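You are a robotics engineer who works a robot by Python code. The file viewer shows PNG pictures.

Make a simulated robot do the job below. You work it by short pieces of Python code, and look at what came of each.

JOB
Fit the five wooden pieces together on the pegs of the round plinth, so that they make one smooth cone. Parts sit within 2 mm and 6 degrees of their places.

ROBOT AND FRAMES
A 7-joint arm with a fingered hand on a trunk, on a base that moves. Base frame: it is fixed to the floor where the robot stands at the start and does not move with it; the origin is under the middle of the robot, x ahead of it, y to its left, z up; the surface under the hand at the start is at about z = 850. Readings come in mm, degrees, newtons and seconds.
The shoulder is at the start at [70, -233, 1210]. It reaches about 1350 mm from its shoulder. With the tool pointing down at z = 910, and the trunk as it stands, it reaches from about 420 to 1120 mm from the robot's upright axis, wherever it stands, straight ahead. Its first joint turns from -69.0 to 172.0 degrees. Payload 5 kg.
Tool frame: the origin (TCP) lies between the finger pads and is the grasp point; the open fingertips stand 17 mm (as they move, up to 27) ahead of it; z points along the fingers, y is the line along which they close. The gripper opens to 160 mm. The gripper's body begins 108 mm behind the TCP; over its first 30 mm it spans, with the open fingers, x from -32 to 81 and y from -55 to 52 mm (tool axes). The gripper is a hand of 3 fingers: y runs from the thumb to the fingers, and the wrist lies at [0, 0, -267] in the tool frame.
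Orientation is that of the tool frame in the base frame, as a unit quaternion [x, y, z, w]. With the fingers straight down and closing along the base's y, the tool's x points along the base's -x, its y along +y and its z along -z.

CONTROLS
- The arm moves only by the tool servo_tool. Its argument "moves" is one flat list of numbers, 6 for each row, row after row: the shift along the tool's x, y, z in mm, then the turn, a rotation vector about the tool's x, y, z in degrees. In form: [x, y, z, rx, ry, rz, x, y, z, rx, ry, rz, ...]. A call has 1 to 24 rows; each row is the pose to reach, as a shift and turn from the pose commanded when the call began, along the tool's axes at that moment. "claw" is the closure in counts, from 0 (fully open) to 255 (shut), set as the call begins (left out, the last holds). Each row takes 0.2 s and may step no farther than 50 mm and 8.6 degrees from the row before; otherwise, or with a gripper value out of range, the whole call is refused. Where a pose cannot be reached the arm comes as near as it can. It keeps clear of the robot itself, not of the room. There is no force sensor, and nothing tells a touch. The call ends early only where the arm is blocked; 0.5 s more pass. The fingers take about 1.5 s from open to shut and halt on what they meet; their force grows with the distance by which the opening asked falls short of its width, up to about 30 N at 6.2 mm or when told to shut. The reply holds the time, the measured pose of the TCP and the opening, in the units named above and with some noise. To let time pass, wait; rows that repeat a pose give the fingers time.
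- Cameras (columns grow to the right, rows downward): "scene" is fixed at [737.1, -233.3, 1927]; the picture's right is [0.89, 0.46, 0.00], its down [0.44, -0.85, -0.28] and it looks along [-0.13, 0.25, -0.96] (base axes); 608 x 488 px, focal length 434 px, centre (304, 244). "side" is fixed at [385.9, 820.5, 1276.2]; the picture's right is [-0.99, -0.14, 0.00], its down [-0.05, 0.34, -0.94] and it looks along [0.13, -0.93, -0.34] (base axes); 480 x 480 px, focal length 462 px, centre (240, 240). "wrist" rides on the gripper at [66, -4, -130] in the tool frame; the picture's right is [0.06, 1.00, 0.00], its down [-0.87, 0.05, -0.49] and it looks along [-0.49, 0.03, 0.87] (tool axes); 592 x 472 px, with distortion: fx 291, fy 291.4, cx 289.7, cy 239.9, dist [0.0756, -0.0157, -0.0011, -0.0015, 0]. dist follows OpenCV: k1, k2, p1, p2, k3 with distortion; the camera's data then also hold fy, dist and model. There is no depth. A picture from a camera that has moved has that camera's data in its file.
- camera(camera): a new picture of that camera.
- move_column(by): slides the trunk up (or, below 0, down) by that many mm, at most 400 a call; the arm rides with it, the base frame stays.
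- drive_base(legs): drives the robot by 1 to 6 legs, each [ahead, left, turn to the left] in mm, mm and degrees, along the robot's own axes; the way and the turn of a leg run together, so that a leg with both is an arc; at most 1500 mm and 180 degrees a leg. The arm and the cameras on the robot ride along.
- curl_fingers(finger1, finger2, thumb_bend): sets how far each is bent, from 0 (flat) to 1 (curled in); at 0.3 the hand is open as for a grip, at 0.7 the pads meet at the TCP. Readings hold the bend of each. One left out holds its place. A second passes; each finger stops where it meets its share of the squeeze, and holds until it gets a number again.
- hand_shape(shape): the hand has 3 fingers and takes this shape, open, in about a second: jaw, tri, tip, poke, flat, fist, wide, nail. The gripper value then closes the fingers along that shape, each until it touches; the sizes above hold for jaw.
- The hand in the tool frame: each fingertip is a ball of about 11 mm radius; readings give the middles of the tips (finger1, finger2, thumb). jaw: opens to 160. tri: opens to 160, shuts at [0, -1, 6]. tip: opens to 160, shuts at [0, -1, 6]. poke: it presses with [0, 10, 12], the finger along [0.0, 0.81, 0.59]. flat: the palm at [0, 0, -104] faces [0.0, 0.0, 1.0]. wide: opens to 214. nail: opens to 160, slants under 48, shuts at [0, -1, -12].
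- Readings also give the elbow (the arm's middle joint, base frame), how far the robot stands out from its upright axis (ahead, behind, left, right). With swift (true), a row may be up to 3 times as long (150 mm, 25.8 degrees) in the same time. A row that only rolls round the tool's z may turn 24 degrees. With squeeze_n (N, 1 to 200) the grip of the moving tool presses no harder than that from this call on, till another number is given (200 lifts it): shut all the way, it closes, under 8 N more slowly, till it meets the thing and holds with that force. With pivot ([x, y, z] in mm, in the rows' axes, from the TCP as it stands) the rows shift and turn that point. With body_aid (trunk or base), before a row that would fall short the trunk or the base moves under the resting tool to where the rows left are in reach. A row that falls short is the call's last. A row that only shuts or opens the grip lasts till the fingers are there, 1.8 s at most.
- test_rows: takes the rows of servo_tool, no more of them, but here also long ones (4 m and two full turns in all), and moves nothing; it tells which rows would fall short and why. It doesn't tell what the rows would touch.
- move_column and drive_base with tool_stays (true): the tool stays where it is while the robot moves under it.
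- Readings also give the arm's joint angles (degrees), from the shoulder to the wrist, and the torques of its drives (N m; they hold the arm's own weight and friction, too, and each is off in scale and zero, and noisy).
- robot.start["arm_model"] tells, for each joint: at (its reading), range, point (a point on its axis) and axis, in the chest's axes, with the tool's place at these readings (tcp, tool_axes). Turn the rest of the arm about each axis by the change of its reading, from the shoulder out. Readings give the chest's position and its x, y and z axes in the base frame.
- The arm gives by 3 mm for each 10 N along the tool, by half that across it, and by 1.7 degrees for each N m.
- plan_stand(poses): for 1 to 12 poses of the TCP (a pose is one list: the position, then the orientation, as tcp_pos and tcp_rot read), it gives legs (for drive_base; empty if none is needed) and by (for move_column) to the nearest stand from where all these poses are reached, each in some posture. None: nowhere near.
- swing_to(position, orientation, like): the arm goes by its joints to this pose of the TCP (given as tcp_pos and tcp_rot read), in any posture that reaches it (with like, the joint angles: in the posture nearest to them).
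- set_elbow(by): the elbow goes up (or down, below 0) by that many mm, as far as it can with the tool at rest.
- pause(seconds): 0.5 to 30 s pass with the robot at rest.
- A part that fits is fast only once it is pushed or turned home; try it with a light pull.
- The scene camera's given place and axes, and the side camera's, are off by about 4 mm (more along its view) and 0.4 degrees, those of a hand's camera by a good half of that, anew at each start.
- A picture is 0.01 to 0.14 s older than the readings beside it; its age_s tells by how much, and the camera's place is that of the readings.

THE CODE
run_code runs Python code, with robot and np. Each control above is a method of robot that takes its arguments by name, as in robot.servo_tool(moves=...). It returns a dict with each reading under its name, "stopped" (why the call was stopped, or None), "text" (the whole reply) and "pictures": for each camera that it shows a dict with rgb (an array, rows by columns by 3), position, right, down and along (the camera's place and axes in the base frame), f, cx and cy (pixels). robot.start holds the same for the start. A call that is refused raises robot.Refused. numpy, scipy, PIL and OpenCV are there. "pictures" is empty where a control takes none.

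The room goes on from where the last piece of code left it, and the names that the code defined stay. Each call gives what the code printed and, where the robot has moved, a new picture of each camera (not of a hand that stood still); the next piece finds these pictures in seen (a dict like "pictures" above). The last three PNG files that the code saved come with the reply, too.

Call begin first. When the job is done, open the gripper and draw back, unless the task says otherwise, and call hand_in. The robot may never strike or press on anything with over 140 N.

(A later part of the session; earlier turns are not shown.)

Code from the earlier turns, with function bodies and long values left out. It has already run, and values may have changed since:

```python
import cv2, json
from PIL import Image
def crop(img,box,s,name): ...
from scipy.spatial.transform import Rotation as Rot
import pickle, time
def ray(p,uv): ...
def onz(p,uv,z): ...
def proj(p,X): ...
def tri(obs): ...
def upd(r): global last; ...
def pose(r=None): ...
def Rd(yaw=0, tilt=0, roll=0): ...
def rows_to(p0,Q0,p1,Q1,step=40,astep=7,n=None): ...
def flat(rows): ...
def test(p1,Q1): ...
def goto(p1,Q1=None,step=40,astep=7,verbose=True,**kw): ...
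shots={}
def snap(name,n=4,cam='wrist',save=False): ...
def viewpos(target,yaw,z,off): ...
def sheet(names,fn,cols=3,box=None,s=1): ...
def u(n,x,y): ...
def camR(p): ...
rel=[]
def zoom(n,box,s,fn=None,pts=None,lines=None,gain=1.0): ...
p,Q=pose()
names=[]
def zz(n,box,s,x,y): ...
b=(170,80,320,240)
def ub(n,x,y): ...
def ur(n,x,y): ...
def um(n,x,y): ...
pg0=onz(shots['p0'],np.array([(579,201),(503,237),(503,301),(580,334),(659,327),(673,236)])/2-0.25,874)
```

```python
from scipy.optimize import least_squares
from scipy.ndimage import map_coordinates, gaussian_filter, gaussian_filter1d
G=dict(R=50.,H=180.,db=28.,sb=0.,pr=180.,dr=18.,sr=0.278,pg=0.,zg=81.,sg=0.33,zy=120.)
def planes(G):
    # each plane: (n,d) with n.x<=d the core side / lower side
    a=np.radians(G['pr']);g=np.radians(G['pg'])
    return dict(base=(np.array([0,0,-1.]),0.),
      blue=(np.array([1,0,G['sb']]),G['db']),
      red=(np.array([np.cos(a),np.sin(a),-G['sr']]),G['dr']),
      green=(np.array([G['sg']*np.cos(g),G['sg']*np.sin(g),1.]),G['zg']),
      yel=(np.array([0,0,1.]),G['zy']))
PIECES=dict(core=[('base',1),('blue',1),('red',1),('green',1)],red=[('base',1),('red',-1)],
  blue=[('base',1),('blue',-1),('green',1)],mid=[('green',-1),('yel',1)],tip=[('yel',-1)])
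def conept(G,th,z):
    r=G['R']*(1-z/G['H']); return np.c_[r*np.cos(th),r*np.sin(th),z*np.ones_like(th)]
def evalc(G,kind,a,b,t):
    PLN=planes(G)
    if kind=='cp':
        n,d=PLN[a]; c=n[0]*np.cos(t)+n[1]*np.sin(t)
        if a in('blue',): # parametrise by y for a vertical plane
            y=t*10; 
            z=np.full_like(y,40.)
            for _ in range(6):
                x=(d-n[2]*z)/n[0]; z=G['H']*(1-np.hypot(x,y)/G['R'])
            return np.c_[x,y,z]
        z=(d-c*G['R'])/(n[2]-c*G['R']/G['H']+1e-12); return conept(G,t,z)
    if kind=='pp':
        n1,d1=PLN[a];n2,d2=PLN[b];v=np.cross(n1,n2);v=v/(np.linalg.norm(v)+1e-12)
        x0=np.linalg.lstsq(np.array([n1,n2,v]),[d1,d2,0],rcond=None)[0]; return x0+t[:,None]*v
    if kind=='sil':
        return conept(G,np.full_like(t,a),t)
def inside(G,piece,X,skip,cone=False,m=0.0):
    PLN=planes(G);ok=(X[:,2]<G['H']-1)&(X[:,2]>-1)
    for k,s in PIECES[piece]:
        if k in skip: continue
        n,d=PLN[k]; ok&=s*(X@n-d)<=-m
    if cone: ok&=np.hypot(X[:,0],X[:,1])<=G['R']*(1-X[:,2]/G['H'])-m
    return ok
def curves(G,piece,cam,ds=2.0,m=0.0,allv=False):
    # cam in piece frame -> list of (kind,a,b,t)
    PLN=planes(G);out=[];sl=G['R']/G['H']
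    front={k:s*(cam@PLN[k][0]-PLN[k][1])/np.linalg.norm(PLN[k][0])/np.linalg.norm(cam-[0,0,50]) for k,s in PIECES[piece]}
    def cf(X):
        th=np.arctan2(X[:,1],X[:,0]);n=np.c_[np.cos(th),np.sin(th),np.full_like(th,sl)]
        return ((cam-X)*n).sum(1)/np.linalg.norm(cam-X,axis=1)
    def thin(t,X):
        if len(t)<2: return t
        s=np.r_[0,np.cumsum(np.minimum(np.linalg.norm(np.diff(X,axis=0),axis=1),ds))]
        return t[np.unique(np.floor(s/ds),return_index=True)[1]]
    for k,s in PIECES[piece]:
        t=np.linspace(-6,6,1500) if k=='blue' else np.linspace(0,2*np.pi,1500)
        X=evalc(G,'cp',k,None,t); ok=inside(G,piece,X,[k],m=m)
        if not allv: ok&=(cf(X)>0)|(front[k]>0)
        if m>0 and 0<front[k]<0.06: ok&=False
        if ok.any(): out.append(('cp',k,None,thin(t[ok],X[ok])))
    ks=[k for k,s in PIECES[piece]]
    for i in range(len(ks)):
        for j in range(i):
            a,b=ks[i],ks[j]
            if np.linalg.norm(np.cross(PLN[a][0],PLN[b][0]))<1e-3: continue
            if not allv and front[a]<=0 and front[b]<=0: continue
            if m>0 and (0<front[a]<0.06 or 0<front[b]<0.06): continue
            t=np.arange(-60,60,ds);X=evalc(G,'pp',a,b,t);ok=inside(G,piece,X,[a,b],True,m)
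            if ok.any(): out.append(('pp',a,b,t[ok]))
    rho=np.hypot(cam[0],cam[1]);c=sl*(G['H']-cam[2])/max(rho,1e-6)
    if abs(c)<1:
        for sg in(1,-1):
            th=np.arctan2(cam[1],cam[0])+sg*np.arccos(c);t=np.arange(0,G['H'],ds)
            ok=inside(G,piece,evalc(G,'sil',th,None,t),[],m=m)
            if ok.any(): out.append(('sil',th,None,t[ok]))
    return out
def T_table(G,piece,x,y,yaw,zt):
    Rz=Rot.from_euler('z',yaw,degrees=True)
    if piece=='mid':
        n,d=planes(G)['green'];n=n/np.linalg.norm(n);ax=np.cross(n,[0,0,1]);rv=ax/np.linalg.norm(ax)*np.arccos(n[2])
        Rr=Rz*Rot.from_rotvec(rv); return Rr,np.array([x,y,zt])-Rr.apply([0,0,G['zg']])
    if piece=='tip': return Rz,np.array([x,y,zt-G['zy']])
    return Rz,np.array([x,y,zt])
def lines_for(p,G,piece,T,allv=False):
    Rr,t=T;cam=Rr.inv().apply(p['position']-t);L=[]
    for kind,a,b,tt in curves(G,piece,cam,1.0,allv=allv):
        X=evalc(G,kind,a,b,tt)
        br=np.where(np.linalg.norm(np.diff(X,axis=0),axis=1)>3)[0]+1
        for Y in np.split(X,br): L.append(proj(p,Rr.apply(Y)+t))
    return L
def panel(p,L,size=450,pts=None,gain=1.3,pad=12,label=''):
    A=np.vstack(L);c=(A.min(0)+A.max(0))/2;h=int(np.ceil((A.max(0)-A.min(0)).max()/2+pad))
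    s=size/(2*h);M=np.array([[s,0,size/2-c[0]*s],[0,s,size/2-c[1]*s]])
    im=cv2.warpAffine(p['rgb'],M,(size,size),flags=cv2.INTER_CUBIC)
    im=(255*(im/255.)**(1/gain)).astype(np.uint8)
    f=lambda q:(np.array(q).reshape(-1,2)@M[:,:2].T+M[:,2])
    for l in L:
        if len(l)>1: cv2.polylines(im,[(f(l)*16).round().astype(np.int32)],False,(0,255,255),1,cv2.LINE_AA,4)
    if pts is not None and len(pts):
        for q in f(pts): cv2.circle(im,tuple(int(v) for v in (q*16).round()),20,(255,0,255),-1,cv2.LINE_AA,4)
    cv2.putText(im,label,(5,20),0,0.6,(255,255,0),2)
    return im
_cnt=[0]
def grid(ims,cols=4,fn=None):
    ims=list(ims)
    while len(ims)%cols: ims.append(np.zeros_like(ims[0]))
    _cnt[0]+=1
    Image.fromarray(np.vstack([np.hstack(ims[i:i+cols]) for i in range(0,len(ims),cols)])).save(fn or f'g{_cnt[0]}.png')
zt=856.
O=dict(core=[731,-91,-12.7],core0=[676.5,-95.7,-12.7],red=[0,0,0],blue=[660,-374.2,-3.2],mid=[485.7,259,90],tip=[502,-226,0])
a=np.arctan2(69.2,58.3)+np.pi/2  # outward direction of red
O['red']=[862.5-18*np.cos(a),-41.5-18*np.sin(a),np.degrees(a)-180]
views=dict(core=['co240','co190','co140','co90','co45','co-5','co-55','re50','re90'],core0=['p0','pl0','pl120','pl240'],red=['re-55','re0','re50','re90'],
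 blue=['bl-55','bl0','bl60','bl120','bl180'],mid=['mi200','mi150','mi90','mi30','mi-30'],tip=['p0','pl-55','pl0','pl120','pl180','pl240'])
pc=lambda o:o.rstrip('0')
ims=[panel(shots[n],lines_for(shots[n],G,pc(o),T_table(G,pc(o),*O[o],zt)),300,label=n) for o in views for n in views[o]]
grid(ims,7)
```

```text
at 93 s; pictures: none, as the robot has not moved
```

View /workdir/runs/start0/g1.png

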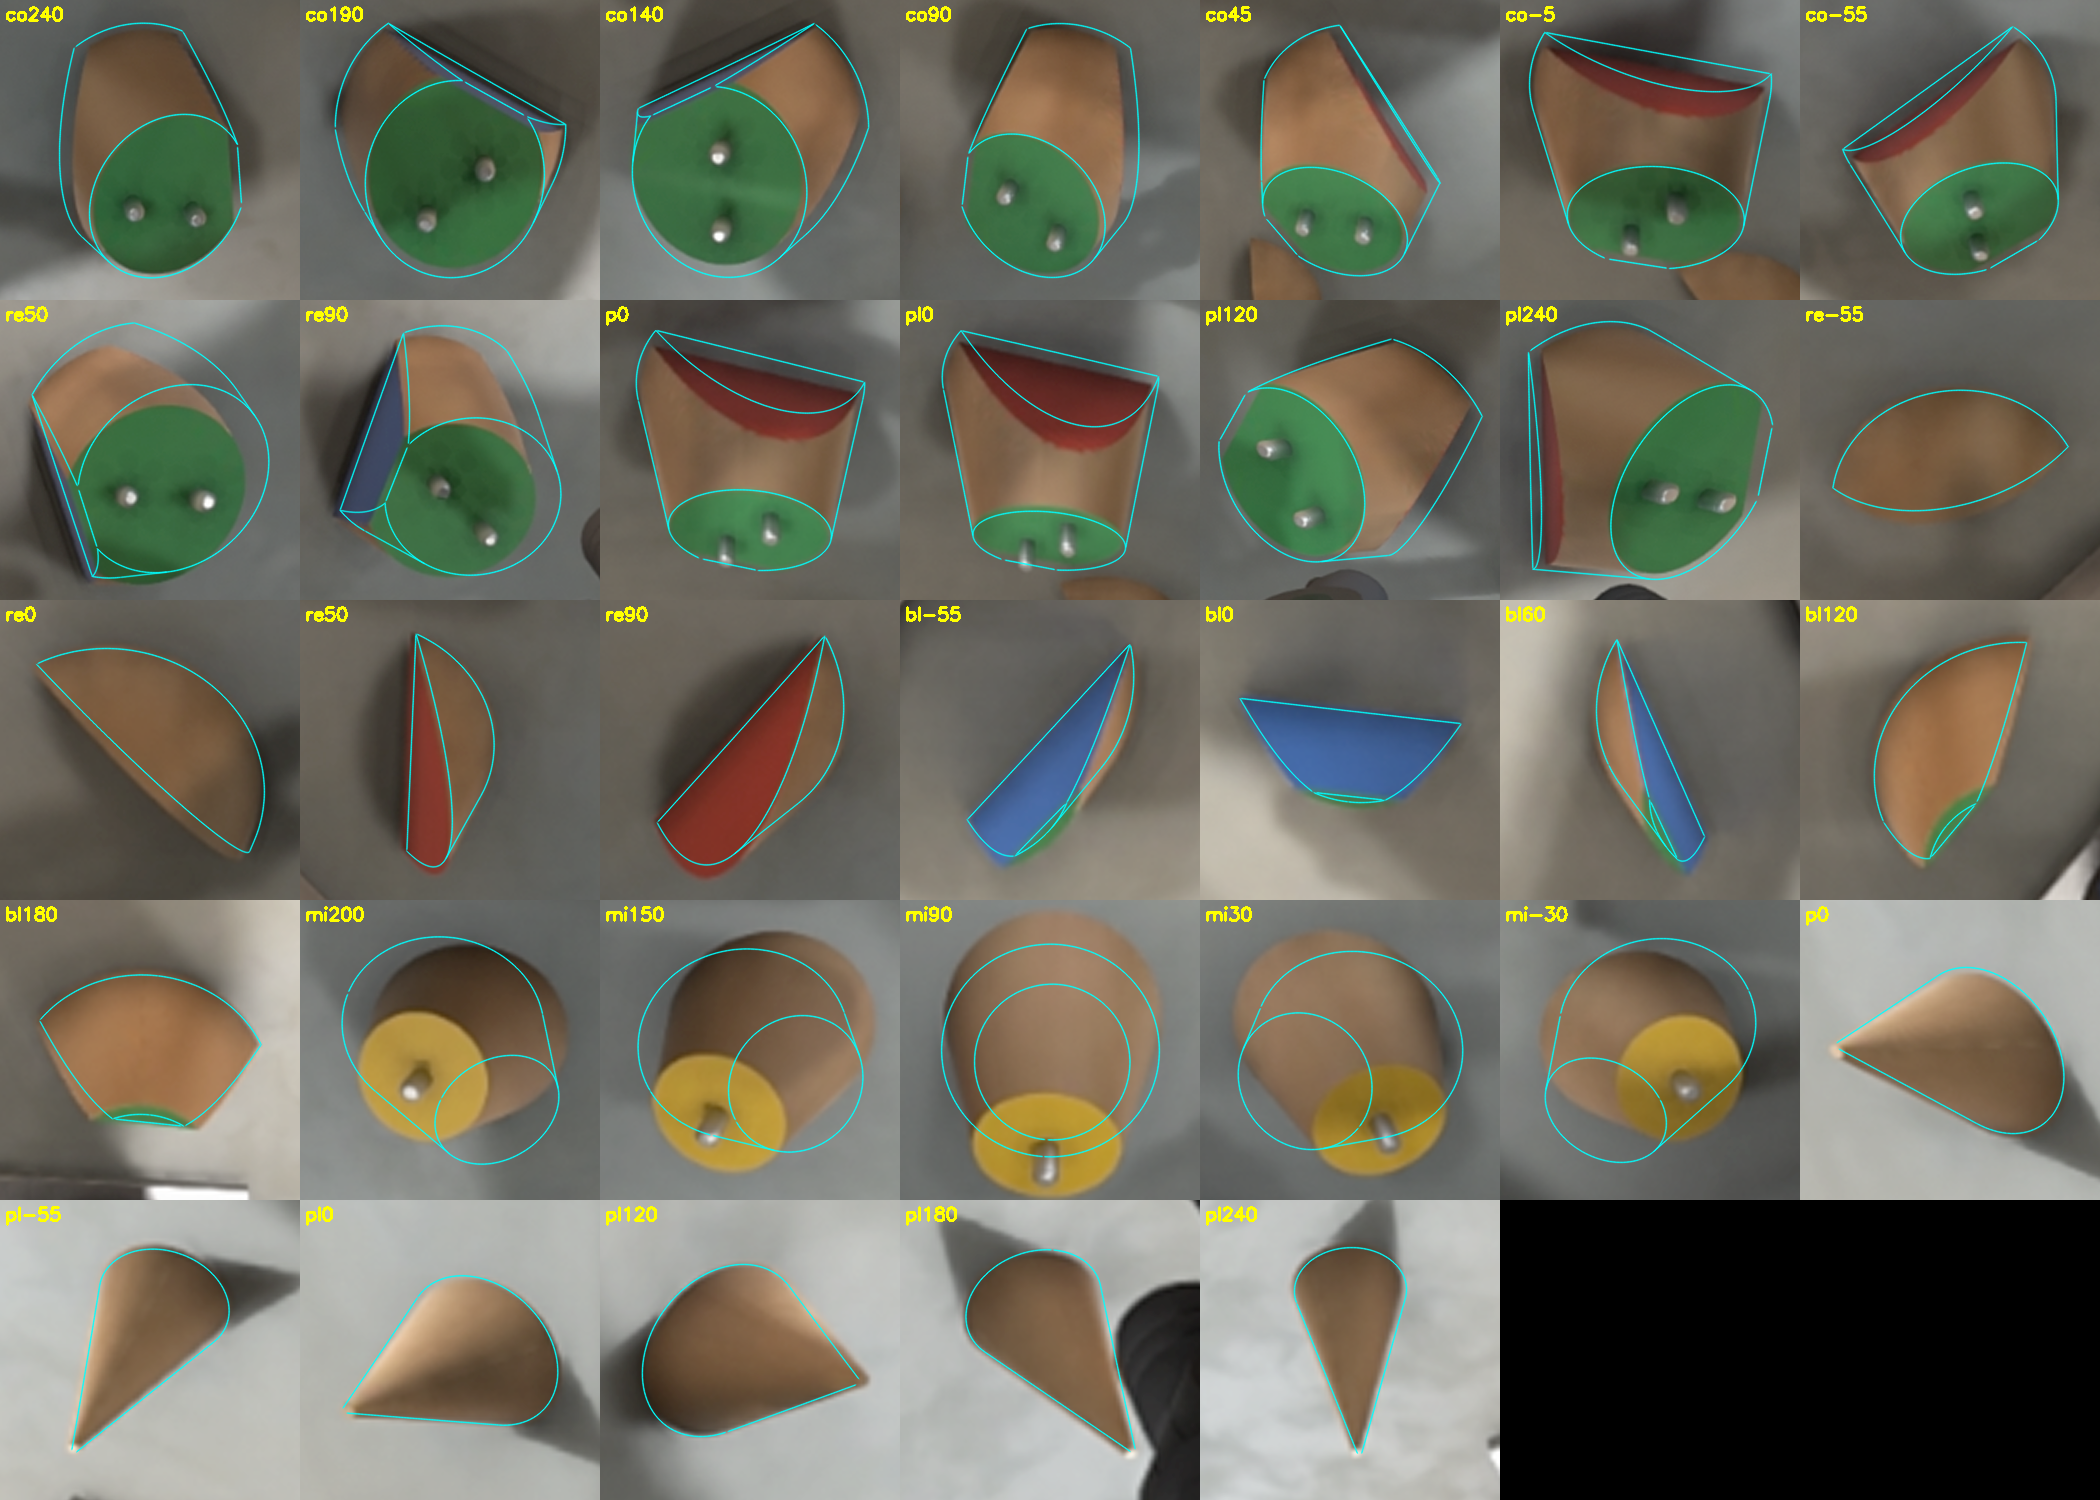

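```python
from scipy.sparse import lil_matrix
def feat(p):
    if 'feat' not in p:
        im=p['rgb'].astype(np.float32)+8
        L=np.log(im); Y=L.mean(2)
        F=np.dstack([0.45*Y,1.6*(L[...,0]-L[...,1]),1.2*(L[...,1]-L[...,2])])
        p['feat']=F
    return p['feat']
def edge_search(p,uv,nrm,w):
    F=feat(p); s=np.arange(-w-1.5,w+1.51,0.25)
    tg=np.c_[-nrm[:,1],nrm[:,0]]
    prof=0
    for o in(-0.7,0,0.7):
        Pq=uv[:,None,:]+s[None,:,None]*nrm[:,None,:]+o*tg[:,None,:]
        prof=prof+np.stack([map_coordinates(F[...,c],[Pq[...,1],Pq[...,0]],order=1,mode='nearest') for c in range(3)],-1)/3
    g=np.linalg.norm(gaussian_filter1d(prof,2.6,axis=1,order=1,mode='nearest'),axis=2)*4
    gw=g*np.exp(-0.5*(s/(w*0.9))**2)[None]; gw[:,np.abs(s)>w]=0
    pk=np.zeros_like(gw,bool); pk[:,1:-1]=(g[:,1:-1]>=g[:,:-2])&(g[:,1:-1]>=g[:,2:]); gw=gw*pk
    i=np.clip(gw.argmax(1),1,len(s)-2);k=np.arange(len(i))
    a,b,c=g[k,i-1],g[k,i],g[k,i+1]; off=s[i]+0.25*np.clip(0.5*(a-c)/(a-2*b+c-1e-12),-1,1)
    ok=(gw.max(1)>0)&(b>0.035)
    return uv+off[:,None]*nrm,ok,b
# mask of the open fingers (dark in all views)
stack=np.array([shots[n]['rgb'].max(2) for n in shots if n.startswith(('pl','co','re','mi','bl'))])
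FM=np.zeros((472,592),np.uint8)
cv2.fillPoly(FM,[np.array([(0,262),(45,235),(48,210),(100,190),(132,198),(140,225),(130,260),(135,310),(165,400),(170,460),(230,436),(300,430),(370,440),(405,455),(425,370),(440,315),(425,260),(432,240),(448,235),(442,205),(468,184),(535,208),(537,235),(591,262),(591,471),(0,471)])],1)
def corr_cam(p,he,dv=None):
    q=dict(p); Rc=camR(p)
    pos=p['position']+Rc.apply(he[:3]); Rc=Rc*Rot.from_rotvec(he[3:6],degrees=True)
    if dv is not None: pos=pos+dv[:3]; Rc=Rot.from_rotvec(dv[3:],degrees=True)*Rc
    M=Rc.as_matrix(); q['position']=pos;q['right'],q['down'],q['along']=M[:,0],M[:,1],M[:,2]
    return q
def measure(p,G,piece,T,w,mask=FM,ds=2.0,occl=None):
    Rr,t=T;cam=Rr.inv().apply(p['position']-t);out=[]
    for kind,a,b,tt in curves(G,piece,cam,ds,m=1.5):
        Xw=Rr.apply(evalc(G,kind,a,b,tt))+t
        uv=proj(p,Xw); uv2=proj(p,Rr.apply(evalc(G,kind,a,b,tt+1e-3))+t)
        tg=uv2-uv;tg/=np.linalg.norm(tg,axis=1,keepdims=True)+1e-12;nrm=np.c_[-tg[:,1],tg[:,0]]
        Hh,Ww=p['rgb'].shape[:2]
        ok=(uv[:,0]>4)&(uv[:,0]<Ww-5)&(uv[:,1]>4)&(uv[:,1]<Hh-5)&((Xw-p['position'])@p['along']>20)
        if mask is not None: ok&=mask[np.clip(uv[:,1].astype(int),0,Hh-1),np.clip(uv[:,0].astype(int),0,Ww-1)]==0
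        if occl is not None: ok&=~occl(Xw)
        if not ok.any(): continue
        q,k,st=edge_search(p,uv[ok],nrm[ok],w)
        if k.any(): out.append((kind,a,b,tt[ok][k],q[k],nrm[ok][k]))
    return out
O['mid'][2]=-90;O['mid'][1]=256
G.update(db=26.,dr=16.)
for n in shots: feat(shots[n])
gk=list(G); ok_=list(O); vn=sorted({n for o in views for n in views[o]})
def pack(G,O,zt,he,DV): return np.r_[[G[k] for k in gk],np.ravel([O[o] for o in ok_]),zt,he,np.ravel([DV[n] for n in vn])]
def unpack(x):
    G=dict(zip(gk,x[:len(gk)]));i=len(gk);O={o:x[i+3*j:i+3*j+3] for j,o in enumerate(ok_)};i+=3*len(ok_)
    return G,O,x[i],x[i+1:i+7],{n:x[i+7+6*j:i+13+6*j] for j,n in enumerate(vn)}
he=np.zeros(6);DV={n:np.zeros(6) for n in vn}
def gn(fun,x,blocks,it=3,fs=0.5):
    pass
def fit(x,w,sp,sr,nfev=8):
    G,O,zt,he,DV=unpack(x);M=[]
    for o in views:
        for n in views[o]:
            M.append((o,n,measure(corr_cam(shots[n],he,DV[n]),G,pc(o),T_table(G,pc(o),*O[o],zt),w)))
    x0=x.copy()
    def res(x):
        G,O,zt,he,DV=unpack(x);r=[];C={n:corr_cam(shots[n],he,DV[n]) for n in vn};Ts={o:T_table(G,pc(o),*O[o],zt) for o in O}
        for o,n,ms in M:
            Rr,t=Ts[o]
            X=np.vstack([evalc(G,k,a,b,tt) for k,a,b,tt,q,nr in ms]);q=np.vstack([m[4] for m in ms]);nr=np.vstack([m[5] for m in ms])
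            e=((proj(C[n],Rr.apply(X)+t)-q)*nr).sum(1); c=max(0.4,w/5)
            r.append(np.sign(e)*c*np.sqrt(np.log1p((e/c)**2))/0.8)
        r.append(np.ravel([DV[n]/np.r_[[sp]*3,[sr]*3] for n in vn])); r.append(he/[3,3,3,.4,.4,.4]); r.append((x-x0)*0.01); r.append([O['tip'][2]])
        return np.concatenate(r)
    nr_=len(res(x));Sp=lil_matrix((nr_,len(x)),dtype=int);i=0;ng=len(gk)+3*len(ok_)+7
    for o,n,ms in M:
        k=sum(len(m[3]) for m in ms);Sp[i:i+k,:ng]=1;j=ng+6*vn.index(n);Sp[i:i+k,j:j+6]=1;i+=k
    for j in range(6*len(vn)): Sp[i+j,ng+j]=1
    i+=6*len(vn);Sp[i:i+6,:ng]=1;i+=6
    for j in range(len(x)): Sp[i+j,j]=1
    Sp[-1,:ng]=1
    from scipy.optimize._numdiff import approx_derivative,group_columns
    Sp=Sp.tocsr();grp=group_columns(Sp)
    jac=lambda x:approx_derivative(res,x,method='2-point',abs_step=1e-4,sparsity=(Sp,grp)).toarray()
    s=least_squares(res,x,jac=jac,x_scale='jac',max_nfev=nfev)
    print('w',w,'n',nr_,'rms',np.sqrt(np.mean(s.fun**2))*0.8)
    return s.x,M
t0=time.time()
x=pack(G,O,zt,he,DV)
for w in (8,6,4,3,2):
    x,M=fit(x,w,1.0,0.15,5)
G,O,zt,he,DV=unpack(x)
print(time.time()-t0,{k:round(v,3) for k,v in G.items()},O,zt,he)
for n in vn: print(n,DV[n])
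```

```text
w 8 n 6445 rms 0.8950914952371103
w 6 n 6634 rms 0.552968774627069
w 4 n 6860 rms 0.38928748722227957
w 3 n 6860 rms 0.3253063229132773
w 2 n 6816 rms 0.26432361794002496
60.56106519699097 {'R': np.float64(50.141), 'H': np.float64(186.873), 'db': np.float64(25.479), 'sb': np.float64(0.006), 'pr': np.float64(179.551), 'dr': np.float64(13.983), 'sr': np.float64(0.263), 'pg': np.float64(0.353), 'zg': np.float64(81.964), 'sg': np.float64(0.314), 'zy': np.float64(123.409)} {'core': array([734.67, -90.93, -12.86]), 'core0': array([682.84, -95.92, -11.76]), 'red': array([875.52, -52.24, -39.83]), 'blue': array([ 662.01, -374.02,   -2.99]), 'mid': array([486.08, 255.97, -92.62]), 'tip': array([ 499.38, -230.44,   -0.  ])} 845.4150281911764 [ 0.19 -2.87 -1.84  0.07 -0.02  0.12]
bl-55 [-0.16  0.11 -0.08 -0.03  0.05 -0.11]
bl0 [-0.32  0.07  0.09  0.02 -0.05  0.05]
bl120 [ 0.16  0.94 -0.62  0.1   0.01 -0.03]
bl180 [ 0.36 -0.78 -0.26 -0.05 -0.01 -0.01]
bl60 [-0.02 -0.33 -0.06 -0.04 -0.03  0.11]
co-5 [ 0.24 -0.1  -0.61  0.07 -0.02  0.09]
co-55 [ 0.69 -0.06 -0.47  0.06  0.06 -0.09]
co140 [-1.07 -0.21  0.82  0.15 -0.08  0.05]
co190 [ 0.03 -0.34  0.45  0.08 -0.05 -0.08]
co240 [ 0.26  0.47  0.08  0.05 -0.13 -0.  ]
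co45 [ 0.2   0.42 -0.25  0.1   0.07  0.01]
co90 [-0.37 -0.27 -0.75 -0.01 -0.01  0.01]
mi-30 [-0.26 -0.07  0.51 -0.01  0.04 -0.02]
mi150 [ 0.15  0.58  0.93  0.03  0.02 -0.02]
mi200 [-0.62  0.1  -0.66  0.04 -0.02  0.  ]
mi30 [ 0.43 -0.3   1.3   0.05 -0.07 -0.03]
mi90 [ 0.31 -0.3   0.67  0.01 -0.07 -0.01]
p0 [ 0.6  -0.33 -0.74  0.13  0.04 -0.05]
pl-55 [-0.35  0.14  0.78 -0.04  0.01 -0.03]
pl0 [-0.76 -0.21  0.79  0.07  0.1   0.03]
pl120 [ 0.16  0.53 -1.05  0.05  0.04 -0.02]
pl180 [ 0.41  0.28  0.69 -0.01 -0.01  0.01]
pl240 [-0.01 -0.37  0.86  0.08  0.11  0.03]
re-55 [-0.33  0.45  0.27  0.01 -0.01  0.13]
re0 [ 0.27  1.06 -1.02 -0.03 -0.11 -0.04]
re50 [ 0.46 -0.23 -0.77  0.01  0.04 -0.04]
re90 [-0.29 -1.12 -0.84  0.01  0.09  0.06]
at 93 s; pictures: none, as the robot has not moved
```

```python
for n in vn:
    p=shots[n]; d=p['tcp']+p['Q'].apply(np.mean(rel,0))-p['position']
    print(n,DV[n][:3],d)
A=np.array([DV[n][:3] for n in vn]);B=np.array([shots[n]['tcp']+shots[n]['Q'].apply(np.mean(rel,0))-shots[n]['position'] for n in vn])
print([np.polyfit(B[:,i],A[:,i],1) for i in range(3)])
cc=lambda n:corr_cam(shots[n],he,DV.get(n))
print(tri([(cc('p0'),(289,100)),(cc('pl180'),(287,243)),(cc('pl240'),(256,227))]))
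zp=872.
pg0=onz(cc('p0'),np.array([(579,201),(503,237),(503,301),(580,334),(659,327),(673,236)])/2-0.25,zp); print(pg0)
pv=['h0','p0','pl-55','pl0','pl60','pl120','pl180','pl240','co240','co190','co140','co45','co-55']
ims=[]
for n in pv:
    uv=proj(cc(n),pg0); ims.append(panel(shots[n],[uv[i:i+1] for i in range(6)],400,pts=uv,gain=1.5,label=n))
grid(ims,4)
```

```text
bl-55 [-0.16  0.11 -0.08] [-0.97 -0.84  1.05]
bl0 [-0.32  0.07  0.09] [-0.4  -0.76  0.42]
bl120 [ 0.16  0.94 -0.62] [-0.12  1.35 -0.69]
bl180 [ 0.36 -0.78 -0.26] [ 1.16  0.41 -2.21]
bl60 [-0.02 -0.33 -0.06] [-0.92 -0.63 -0.06]
co-5 [ 0.24 -0.1  -0.61] [ 0.2  -0.88  0.4 ]
co-55 [ 0.69 -0.06 -0.47] [-0.75 -0.46 -0.22]
co140 [-1.07 -0.21  0.82] [-1.15 -0.63  1.23]
co190 [ 0.03 -0.34  0.45] [-0.6  -0.03  0.52]
co240 [0.26 0.47 0.08] [-1.03  0.8  -0.14]
co45 [ 0.2   0.42 -0.25] [ 0.42  0.68 -0.83]
co90 [-0.37 -0.27 -0.75] [-1.3  -0.11 -0.36]
mi-30 [-0.26 -0.07  0.51] [-0.16  1.22  0.77]
mi150 [0.15 0.58 0.93] [-0.75  2.07  0.49]
mi200 [-0.62  0.1  -0.66] [-0.54 -0.59  0.45]
mi30 [ 0.43 -0.3   1.3 ] [-0.1   0.98  0.74]
mi90 [ 0.31 -0.3   0.67] [-0.45  0.08  0.29]
p0 [ 0.6  -0.33 -0.74] [ 0.54  0.66 -1.44]
pl-55 [-0.35  0.14  0.78] [-1.06  1.81  0.81]
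pl0 [-0.76 -0.21  0.79] [-1.3   0.02  0.64]
pl120 [ 0.16  0.53 -1.05] [-1.11  1.14 -1.39]
pl180 [0.41 0.28 0.69] [ 0.24 -0.11  0.25]
pl240 [-0.01 -0.37  0.86] [-1.96  0.63  0.67]
re-55 [-0.33  0.45  0.27] [-0.87  0.23 -0.66]
re0 [ 0.27  1.06 -1.02] [-0.62  1.52 -1.06]
re50 [ 0.46 -0.23 -0.77] [ 0.35  0.59 -1.62]
re90 [-0.29 -1.12 -0.84] [-0.48 -0.85 -1.13]
[array([0.32, 0.17]), array([ 0.28, -0.08]), array([0.54, 0.06])]
(array([ 510.19, -107.92,  870.96]), [array([-0.7,  0.5]), array([0.1, 0.4]), array([-0.3, -0.6])])
[[ 509.89 -107.26  872.  ]
 [ 523.59 -134.96  872.  ]
 [ 546.69 -135.22  872.  ]
 [ 557.71 -104.04  872.  ]
 [ 553.04  -72.22  872.  ]
 [ 519.39  -71.42  872.  ]]
at 93 s; pictures: g2.png
```

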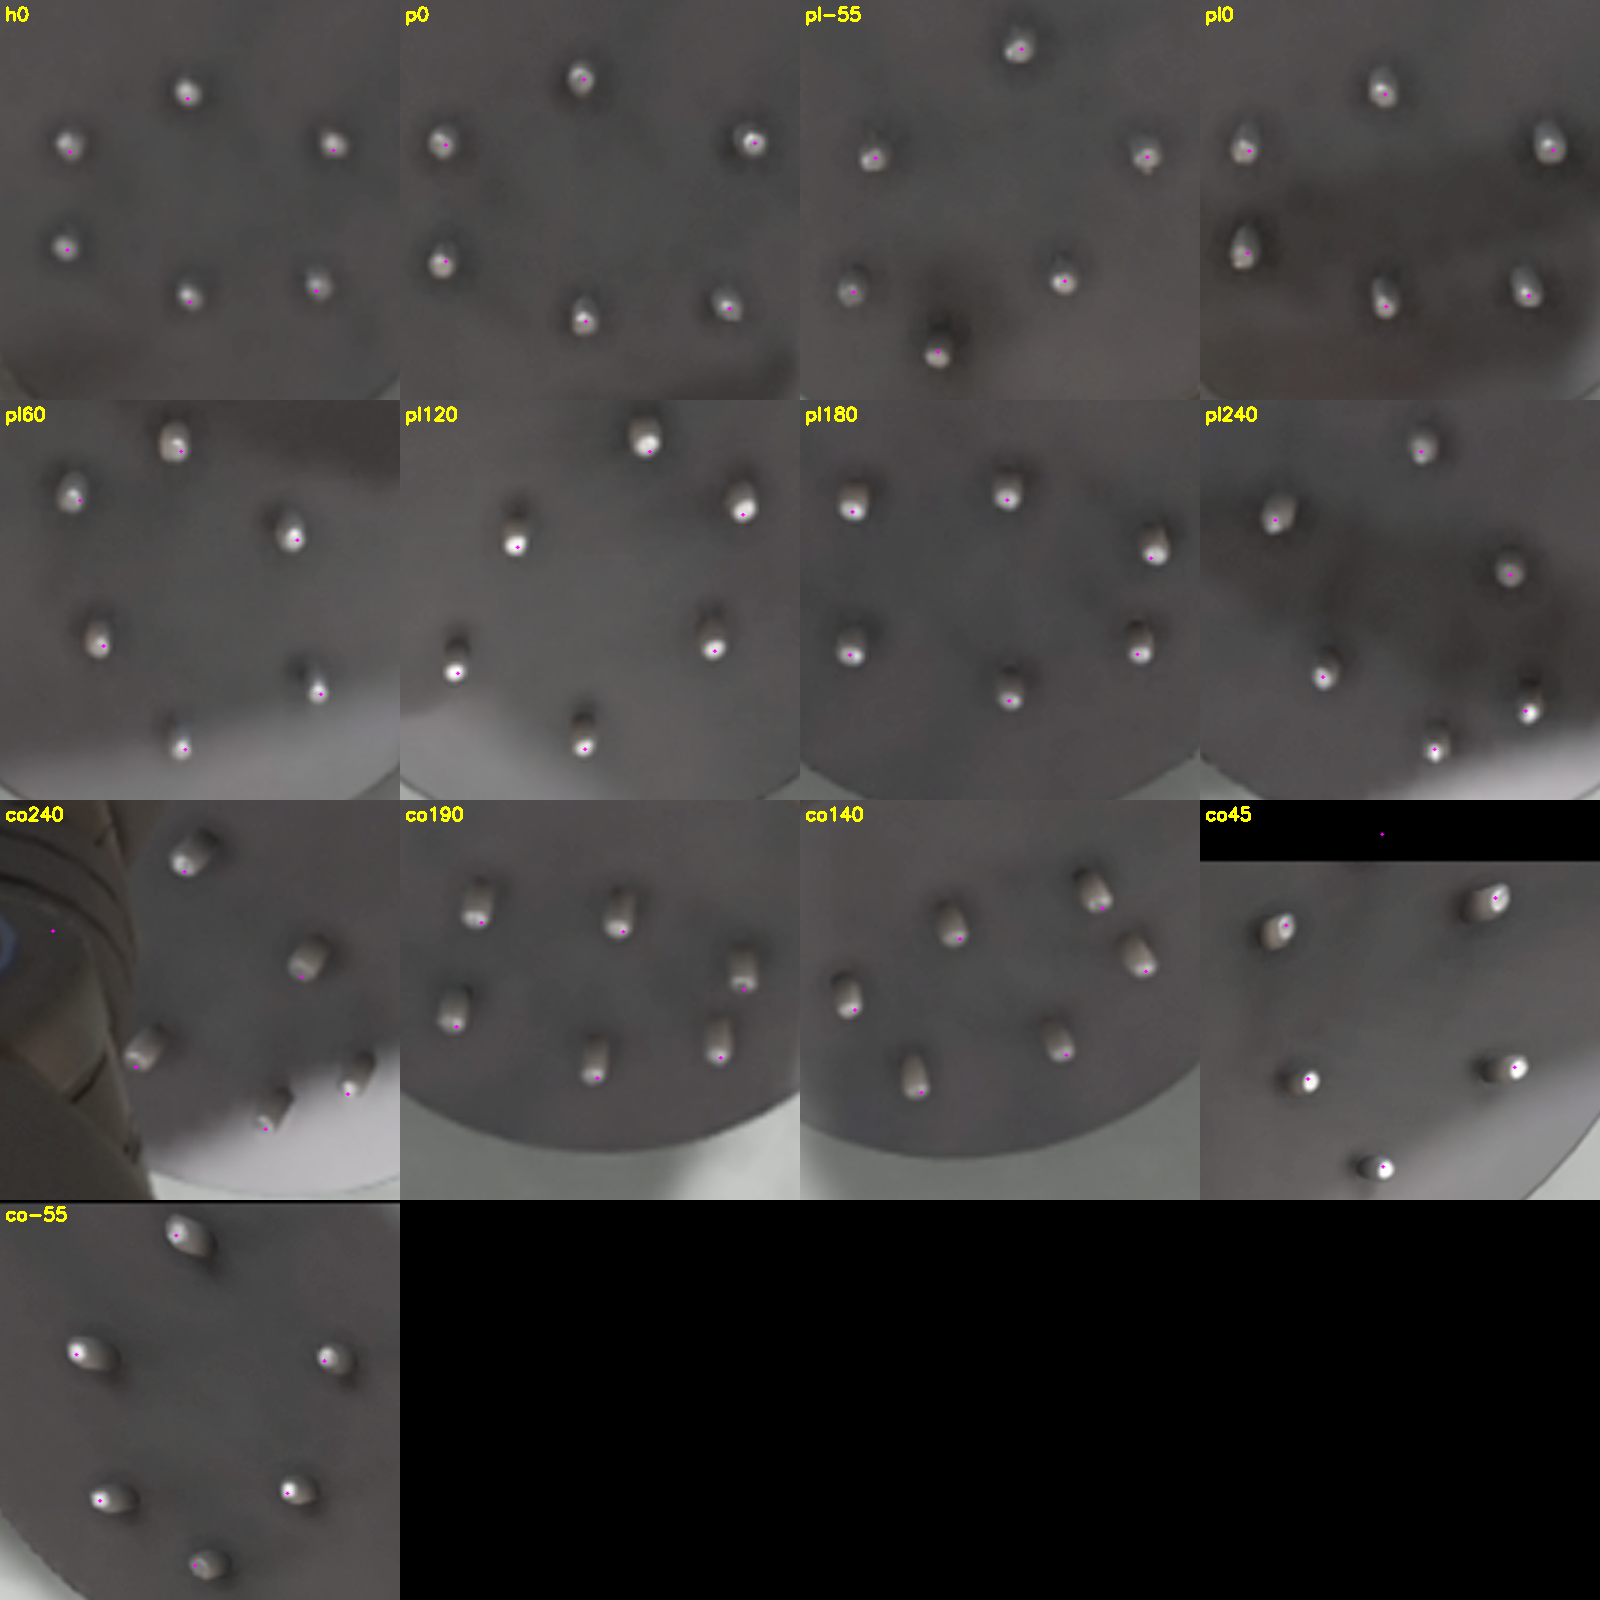

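```python
goto([700,-250,1060],Rd(150),verbose=False)
goto([600,-105,1040],Rd(90),verbose=False)
tv=[]
for i,(pos,Q) in enumerate([([590,-105,1025],Rd(90,0,25)),([570,-105,1025],Rd(90,0,-25)),([560,-105,1000],Rd(90,28,0)),([560,-105,1000],Rd(90,-20,0)),
   ([560,-105,1000],Rd(0,28,0)),([560,-95,1025],Rd(0,0,25)),([560,-95,1025],Rd(0,0,-25)),([545,-105,1000],Rd(0,-15,0))]):
    t=test(pos,Q)
    if not t.startswith('every'): print(i,t[:300]); continue
    r=goto(pos,Q)
    if r.get('stopped'): break
    snap(f'ti{i}'); tv.append(f'ti{i}')
goto([540,-105,1000],Rd(90),verbose=False)
for i,(pos,Q) in enumerate([([535,-80,925],Rd(90)),([535,-115,925],Rd(90,15)),([535,-135,920],Rd(90))]):
    r=goto(pos,Q)
    if r.get('stopped'): break
    snap(f'cl{i}'); tv.append(f'cl{i}')
goto([540,-105,1010],Rd(90),verbose=False)
sheet(tv,'s6.png',cols=4,s=0.75)
```

```text
at [ 589.  -105.6 1024.8] err [-1.  -0.6 -0.2] rot err [-0.05 -0.15  0.24] j [131.6, 30.4, -113.3, 141.7, -70.0, -2.7, 17.7] w 159.9
at [ 568.8 -105.4 1028.4] err [-1.2 -0.4  3.4] rot err [ 0.26 -0.01 -0.31] j [125.9, 28.0, -119.0, 114.6, -71.3, 48.8, -9.0] w 159.9
at [ 561.8 -105.3  999.1] err [ 1.8 -0.3 -0.9] rot err [-0.15  0.12  0.47] j [134.8, 6.7, -125.8, 125.2, -72.2, 29.8, 9.7] w 159.9
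at [ 559.7 -105.   999.6] err [-0.3  0.  -0.4] rot err [-0.37 -0.07 -0.09] j [131.0, 44.6, -122.8, 134.0, -48.5, 19.1, 1.5] w 159.9
at [ 561.1 -104.1  999.2] err [ 1.1  0.9 -0.8] rot err [ 0.08  0.24 -0.14] j [124.7, 26.8, -122.0, 114.7, -68.1, 49.4, 81.7] w 159.9
at [ 560.3  -93.2 1027.4] err [0.3 1.8 2.4] rot err [-0.07 -0.04  0.36] j [136.5, 9.1, -122.9, 125.2, -72.7, 31.9, 98.9] w 159.9
at [ 558.8  -95.8 1024. ] err [-1.2 -0.8 -1. ] rot err [ 0.18 -0.29 -0.3 ] j [130.1, 48.6, -120.0, 134.2, -46.9, 20.6, 90.9] w 159.9
at [ 542.7 -104.2 1000.4] err [-2.3  0.8  0.4] rot err [ 0.24  0.05 -0.08] j [135.7, 28.8, -120.4, 142.0, -60.5, 5.5, 107.6] w 159.9
at [536.7 -79.9 925.1] err [1.7 0.1 0.1] rot err [ 0.41  0.24 -0.16] j [127.5, 25.3, -124.3, 134.0, -55.5, 13.5, 12.8] w 159.9
at [ 533.3 -113.9  924.6] err [-1.7  1.1 -0.4] rot err [-0.03 -0.2   0.35] j [129.3, 16.0, -126.5, 132.9, -63.5, 17.3, 15.1] w 159.9
at [ 533.7 -138.2  921.9] err [-1.3 -3.2  1.9] rot err [-0.32  0.   -0.08] j [126.8, 32.2, -124.8, 136.1, -59.7, 12.0, 7.7] w 159.9
at 130 s; pictures: scene, wrist, side, s6.png
```

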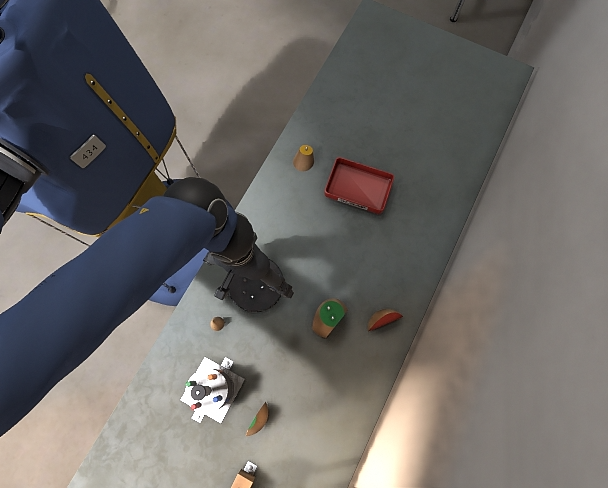

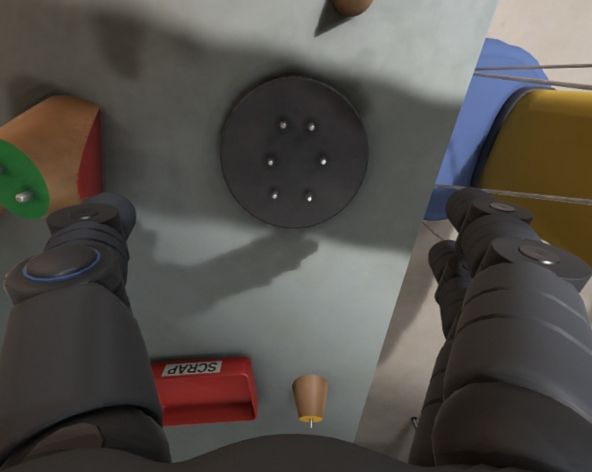

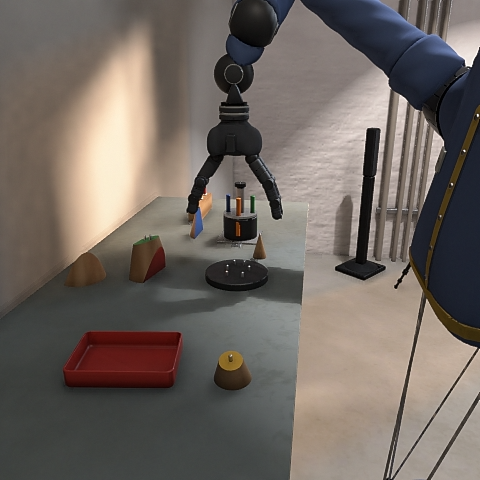

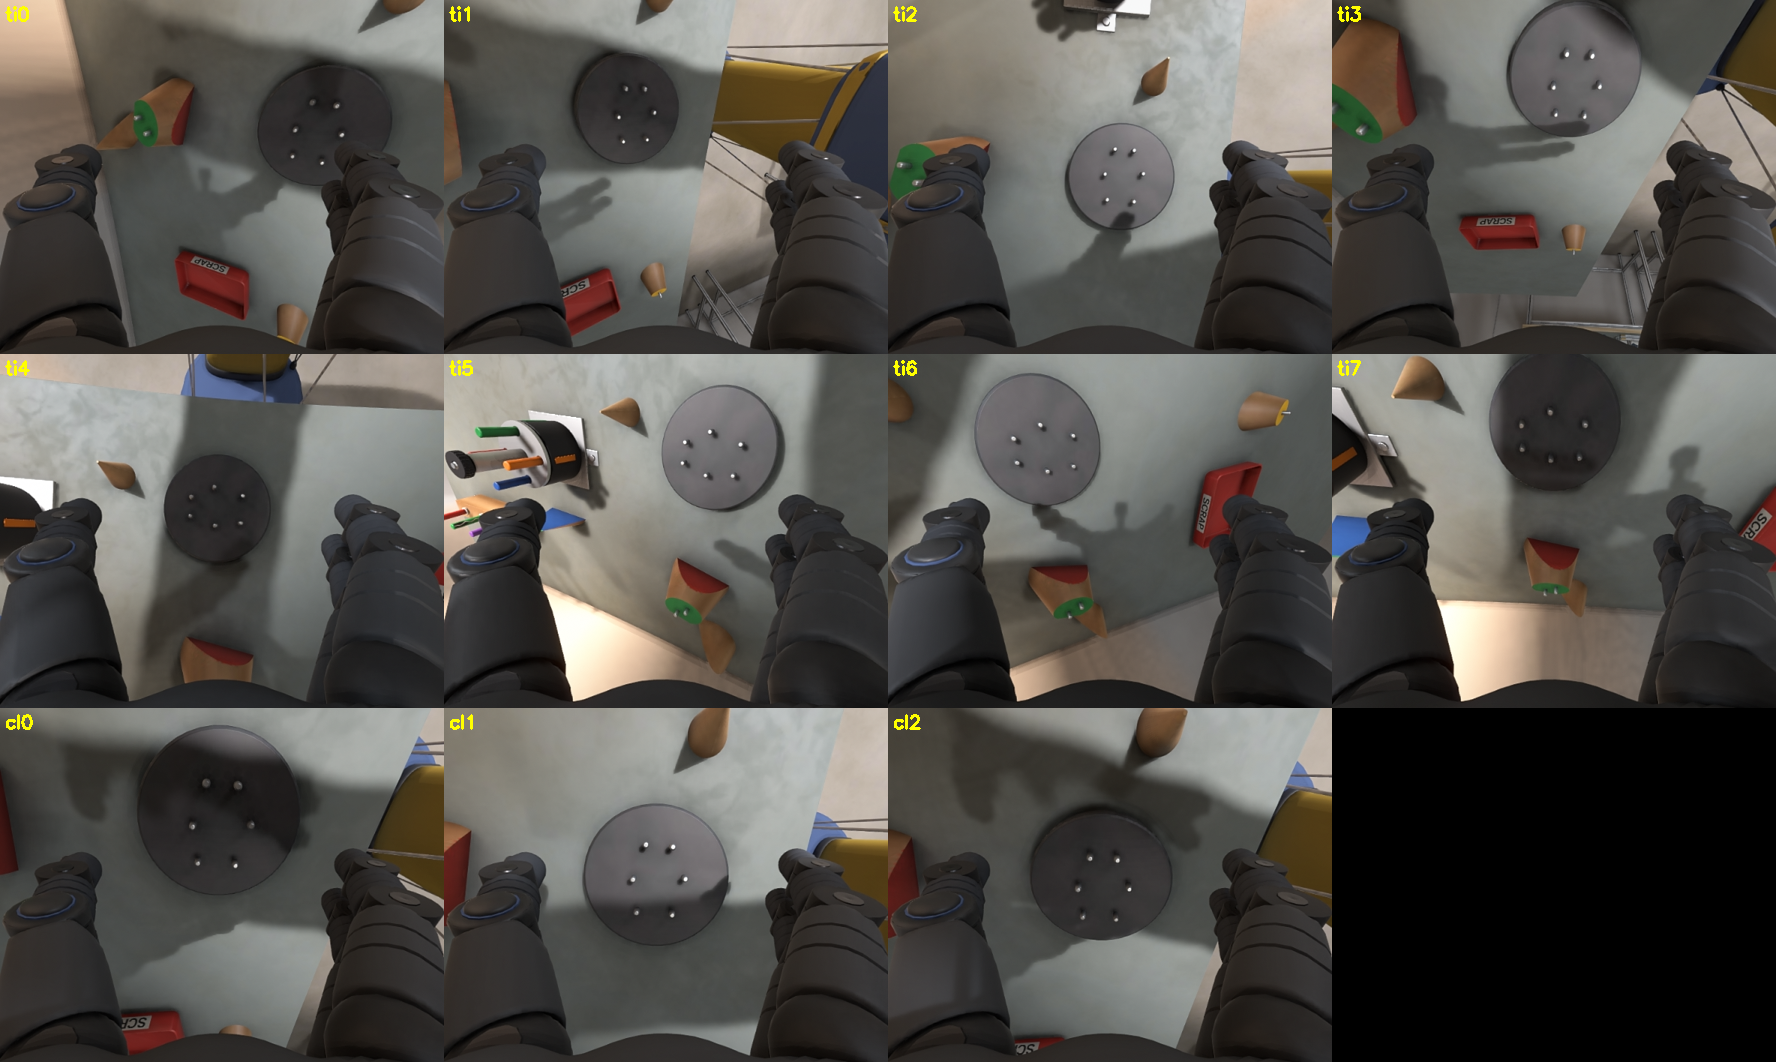

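```python
pickle.dump({n:{k:v for k,v in p.items() if k!='feat'} for n,p in shots.items()},open('shots.pkl','wb'))
al=[n for n in shots if 'tcp' in shots[n]]
rel=np.array([shots[n]['Q'].inv().apply(shots[n]['position']-shots[n]['tcp']) for n in al])
relR=Rot.concatenate([shots[n]['Q'].inv()*camR(shots[n]) for n in al])
t_m=rel.mean(0);R_m=relR.mean();print(t_m,rel.std(0),(relR*R_m.inv()).as_rotvec(degrees=True).std(0))
def fused(p):
    Q2=camR(p)*R_m.inv(); Q=Rot.concatenate([Q2,p['Q']]).mean([0.6,0.4])
    return (p['tcp']+p['position']-Q2.apply(t_m))/2,Q
def cam_from(p,tp,Q,HE):
    q=dict(p);M=(Q*R_m*Rot.from_rotvec(HE[3:],degrees=True)).as_matrix()
    q['position']=tp+Q.apply(t_m+HE[:3]);q['right'],q['down'],q['along']=M[:,0],M[:,1],M[:,2];return q
def camv(p,HE,dv=None):
    if 'fu' not in p: p['fu']=fused(p)
    tp,Q=p['fu']
    if dv is not None: tp=tp+dv[:3];Q=Rot.from_rotvec(dv[3:],degrees=True)*Q
    return cam_from(p,tp,Q,HE)
def blob(p,uv,r):
    g=gaussian_filter(p['rgb'].astype(float).mean(2),0.6)
    xs=np.arange(-r-2,r+2.01,0.25);X,Y=np.meshgrid(xs,xs);c=np.array(uv,float)
    for it in range(3):
        V=map_coordinates(g,[c[1]+Y,c[0]+X],order=3 if False else 1);m=np.hypot(X,Y)<=r
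        bg=np.median(V[~m]);mx=V[m].max();W=np.clip(V-(bg+0.6*(mx-bg)),0,None)*m
        if W.sum()==0: return c,0
        c=c+[(W*X).sum()/W.sum(),(W*Y).sum()/W.sum()]
    return c,mx-bg
def free(p,uv,mask=FM):
    uv=np.array(uv).reshape(-1,2);ok=(uv[:,0]>6)&(uv[:,0]<585)&(uv[:,1]>6)&(uv[:,1]<465)
    return ok&(mask[np.clip(uv[:,1].astype(int),0,471),np.clip(uv[:,0].astype(int),0,591)]==0)
def rim_pts(PLp,t): return np.c_[PLp[0]+PLp[3]*np.cos(t),PLp[1]+PLp[3]*np.sin(t),np.full_like(t,PLp[2])]
def measure_rim(p,PLp,w,mask=FM,occl=None):
    t=np.radians(np.arange(0,360,3.));X=rim_pts(PLp,t);uv=proj(p,X);tg=proj(p,rim_pts(PLp,t+1e-3))-uv;tg/=np.linalg.norm(tg,axis=1,keepdims=True);nr=np.c_[-tg[:,1],tg[:,0]]
    v=p['position']-X;v/=np.linalg.norm(v,axis=1,keepdims=True)
    ok=free(p,uv,mask)&((v[:,0]*np.cos(t)+v[:,1]*np.sin(t))<-0.03)
    if occl is not None: ok&=~occl(X)
    if ok.sum()<3: return None
    q,k,st=edge_search(p,uv[ok],nr[ok],w); return t[ok][k],q[k],nr[ok][k]
HE=np.r_[R_m.apply(he[:3]),he[3:]]
PLp=np.array([536,-105,860,68.]);PG=pg0.copy();PG[:,2]=871
plv=['p0','pl-55','pl0','pl60','pl120','pl180','pl240','co240','co190','co140','co90','co45','co-5','co-55']+tv
views['core']=['co240','co190','co140','co90','co45','co-5','co-55','re50','re90','re0','ti0','ti5','ti6','ti7','ti3']
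views['tip']=['p0','pl-55','pl0','pl120','pl180','pl240','ti2','ti4','ti5','ti7','co240','co190','bl120','bl180']
views['mid']=['mi200','mi150','mi90','mi30','mi-30','ti6','ti3']
for n in shots: feat(shots[n])
ims=[panel(shots[n],[proj(camv(shots[n],HE),rim_pts(PLp,np.linspace(0,6.3,99)))],450,pts=proj(camv(shots[n],HE),PG),label=n) for n in ['p0','pl120','cl0','cl1','cl2','ti0','ti2','ti5']]
grid(ims,4)
```

```text
[  65.72   -4.24 -128.71] [0.86 0.92 0.86] [0.08 0.09 0.09]
at 130 s; pictures: g3.png
```

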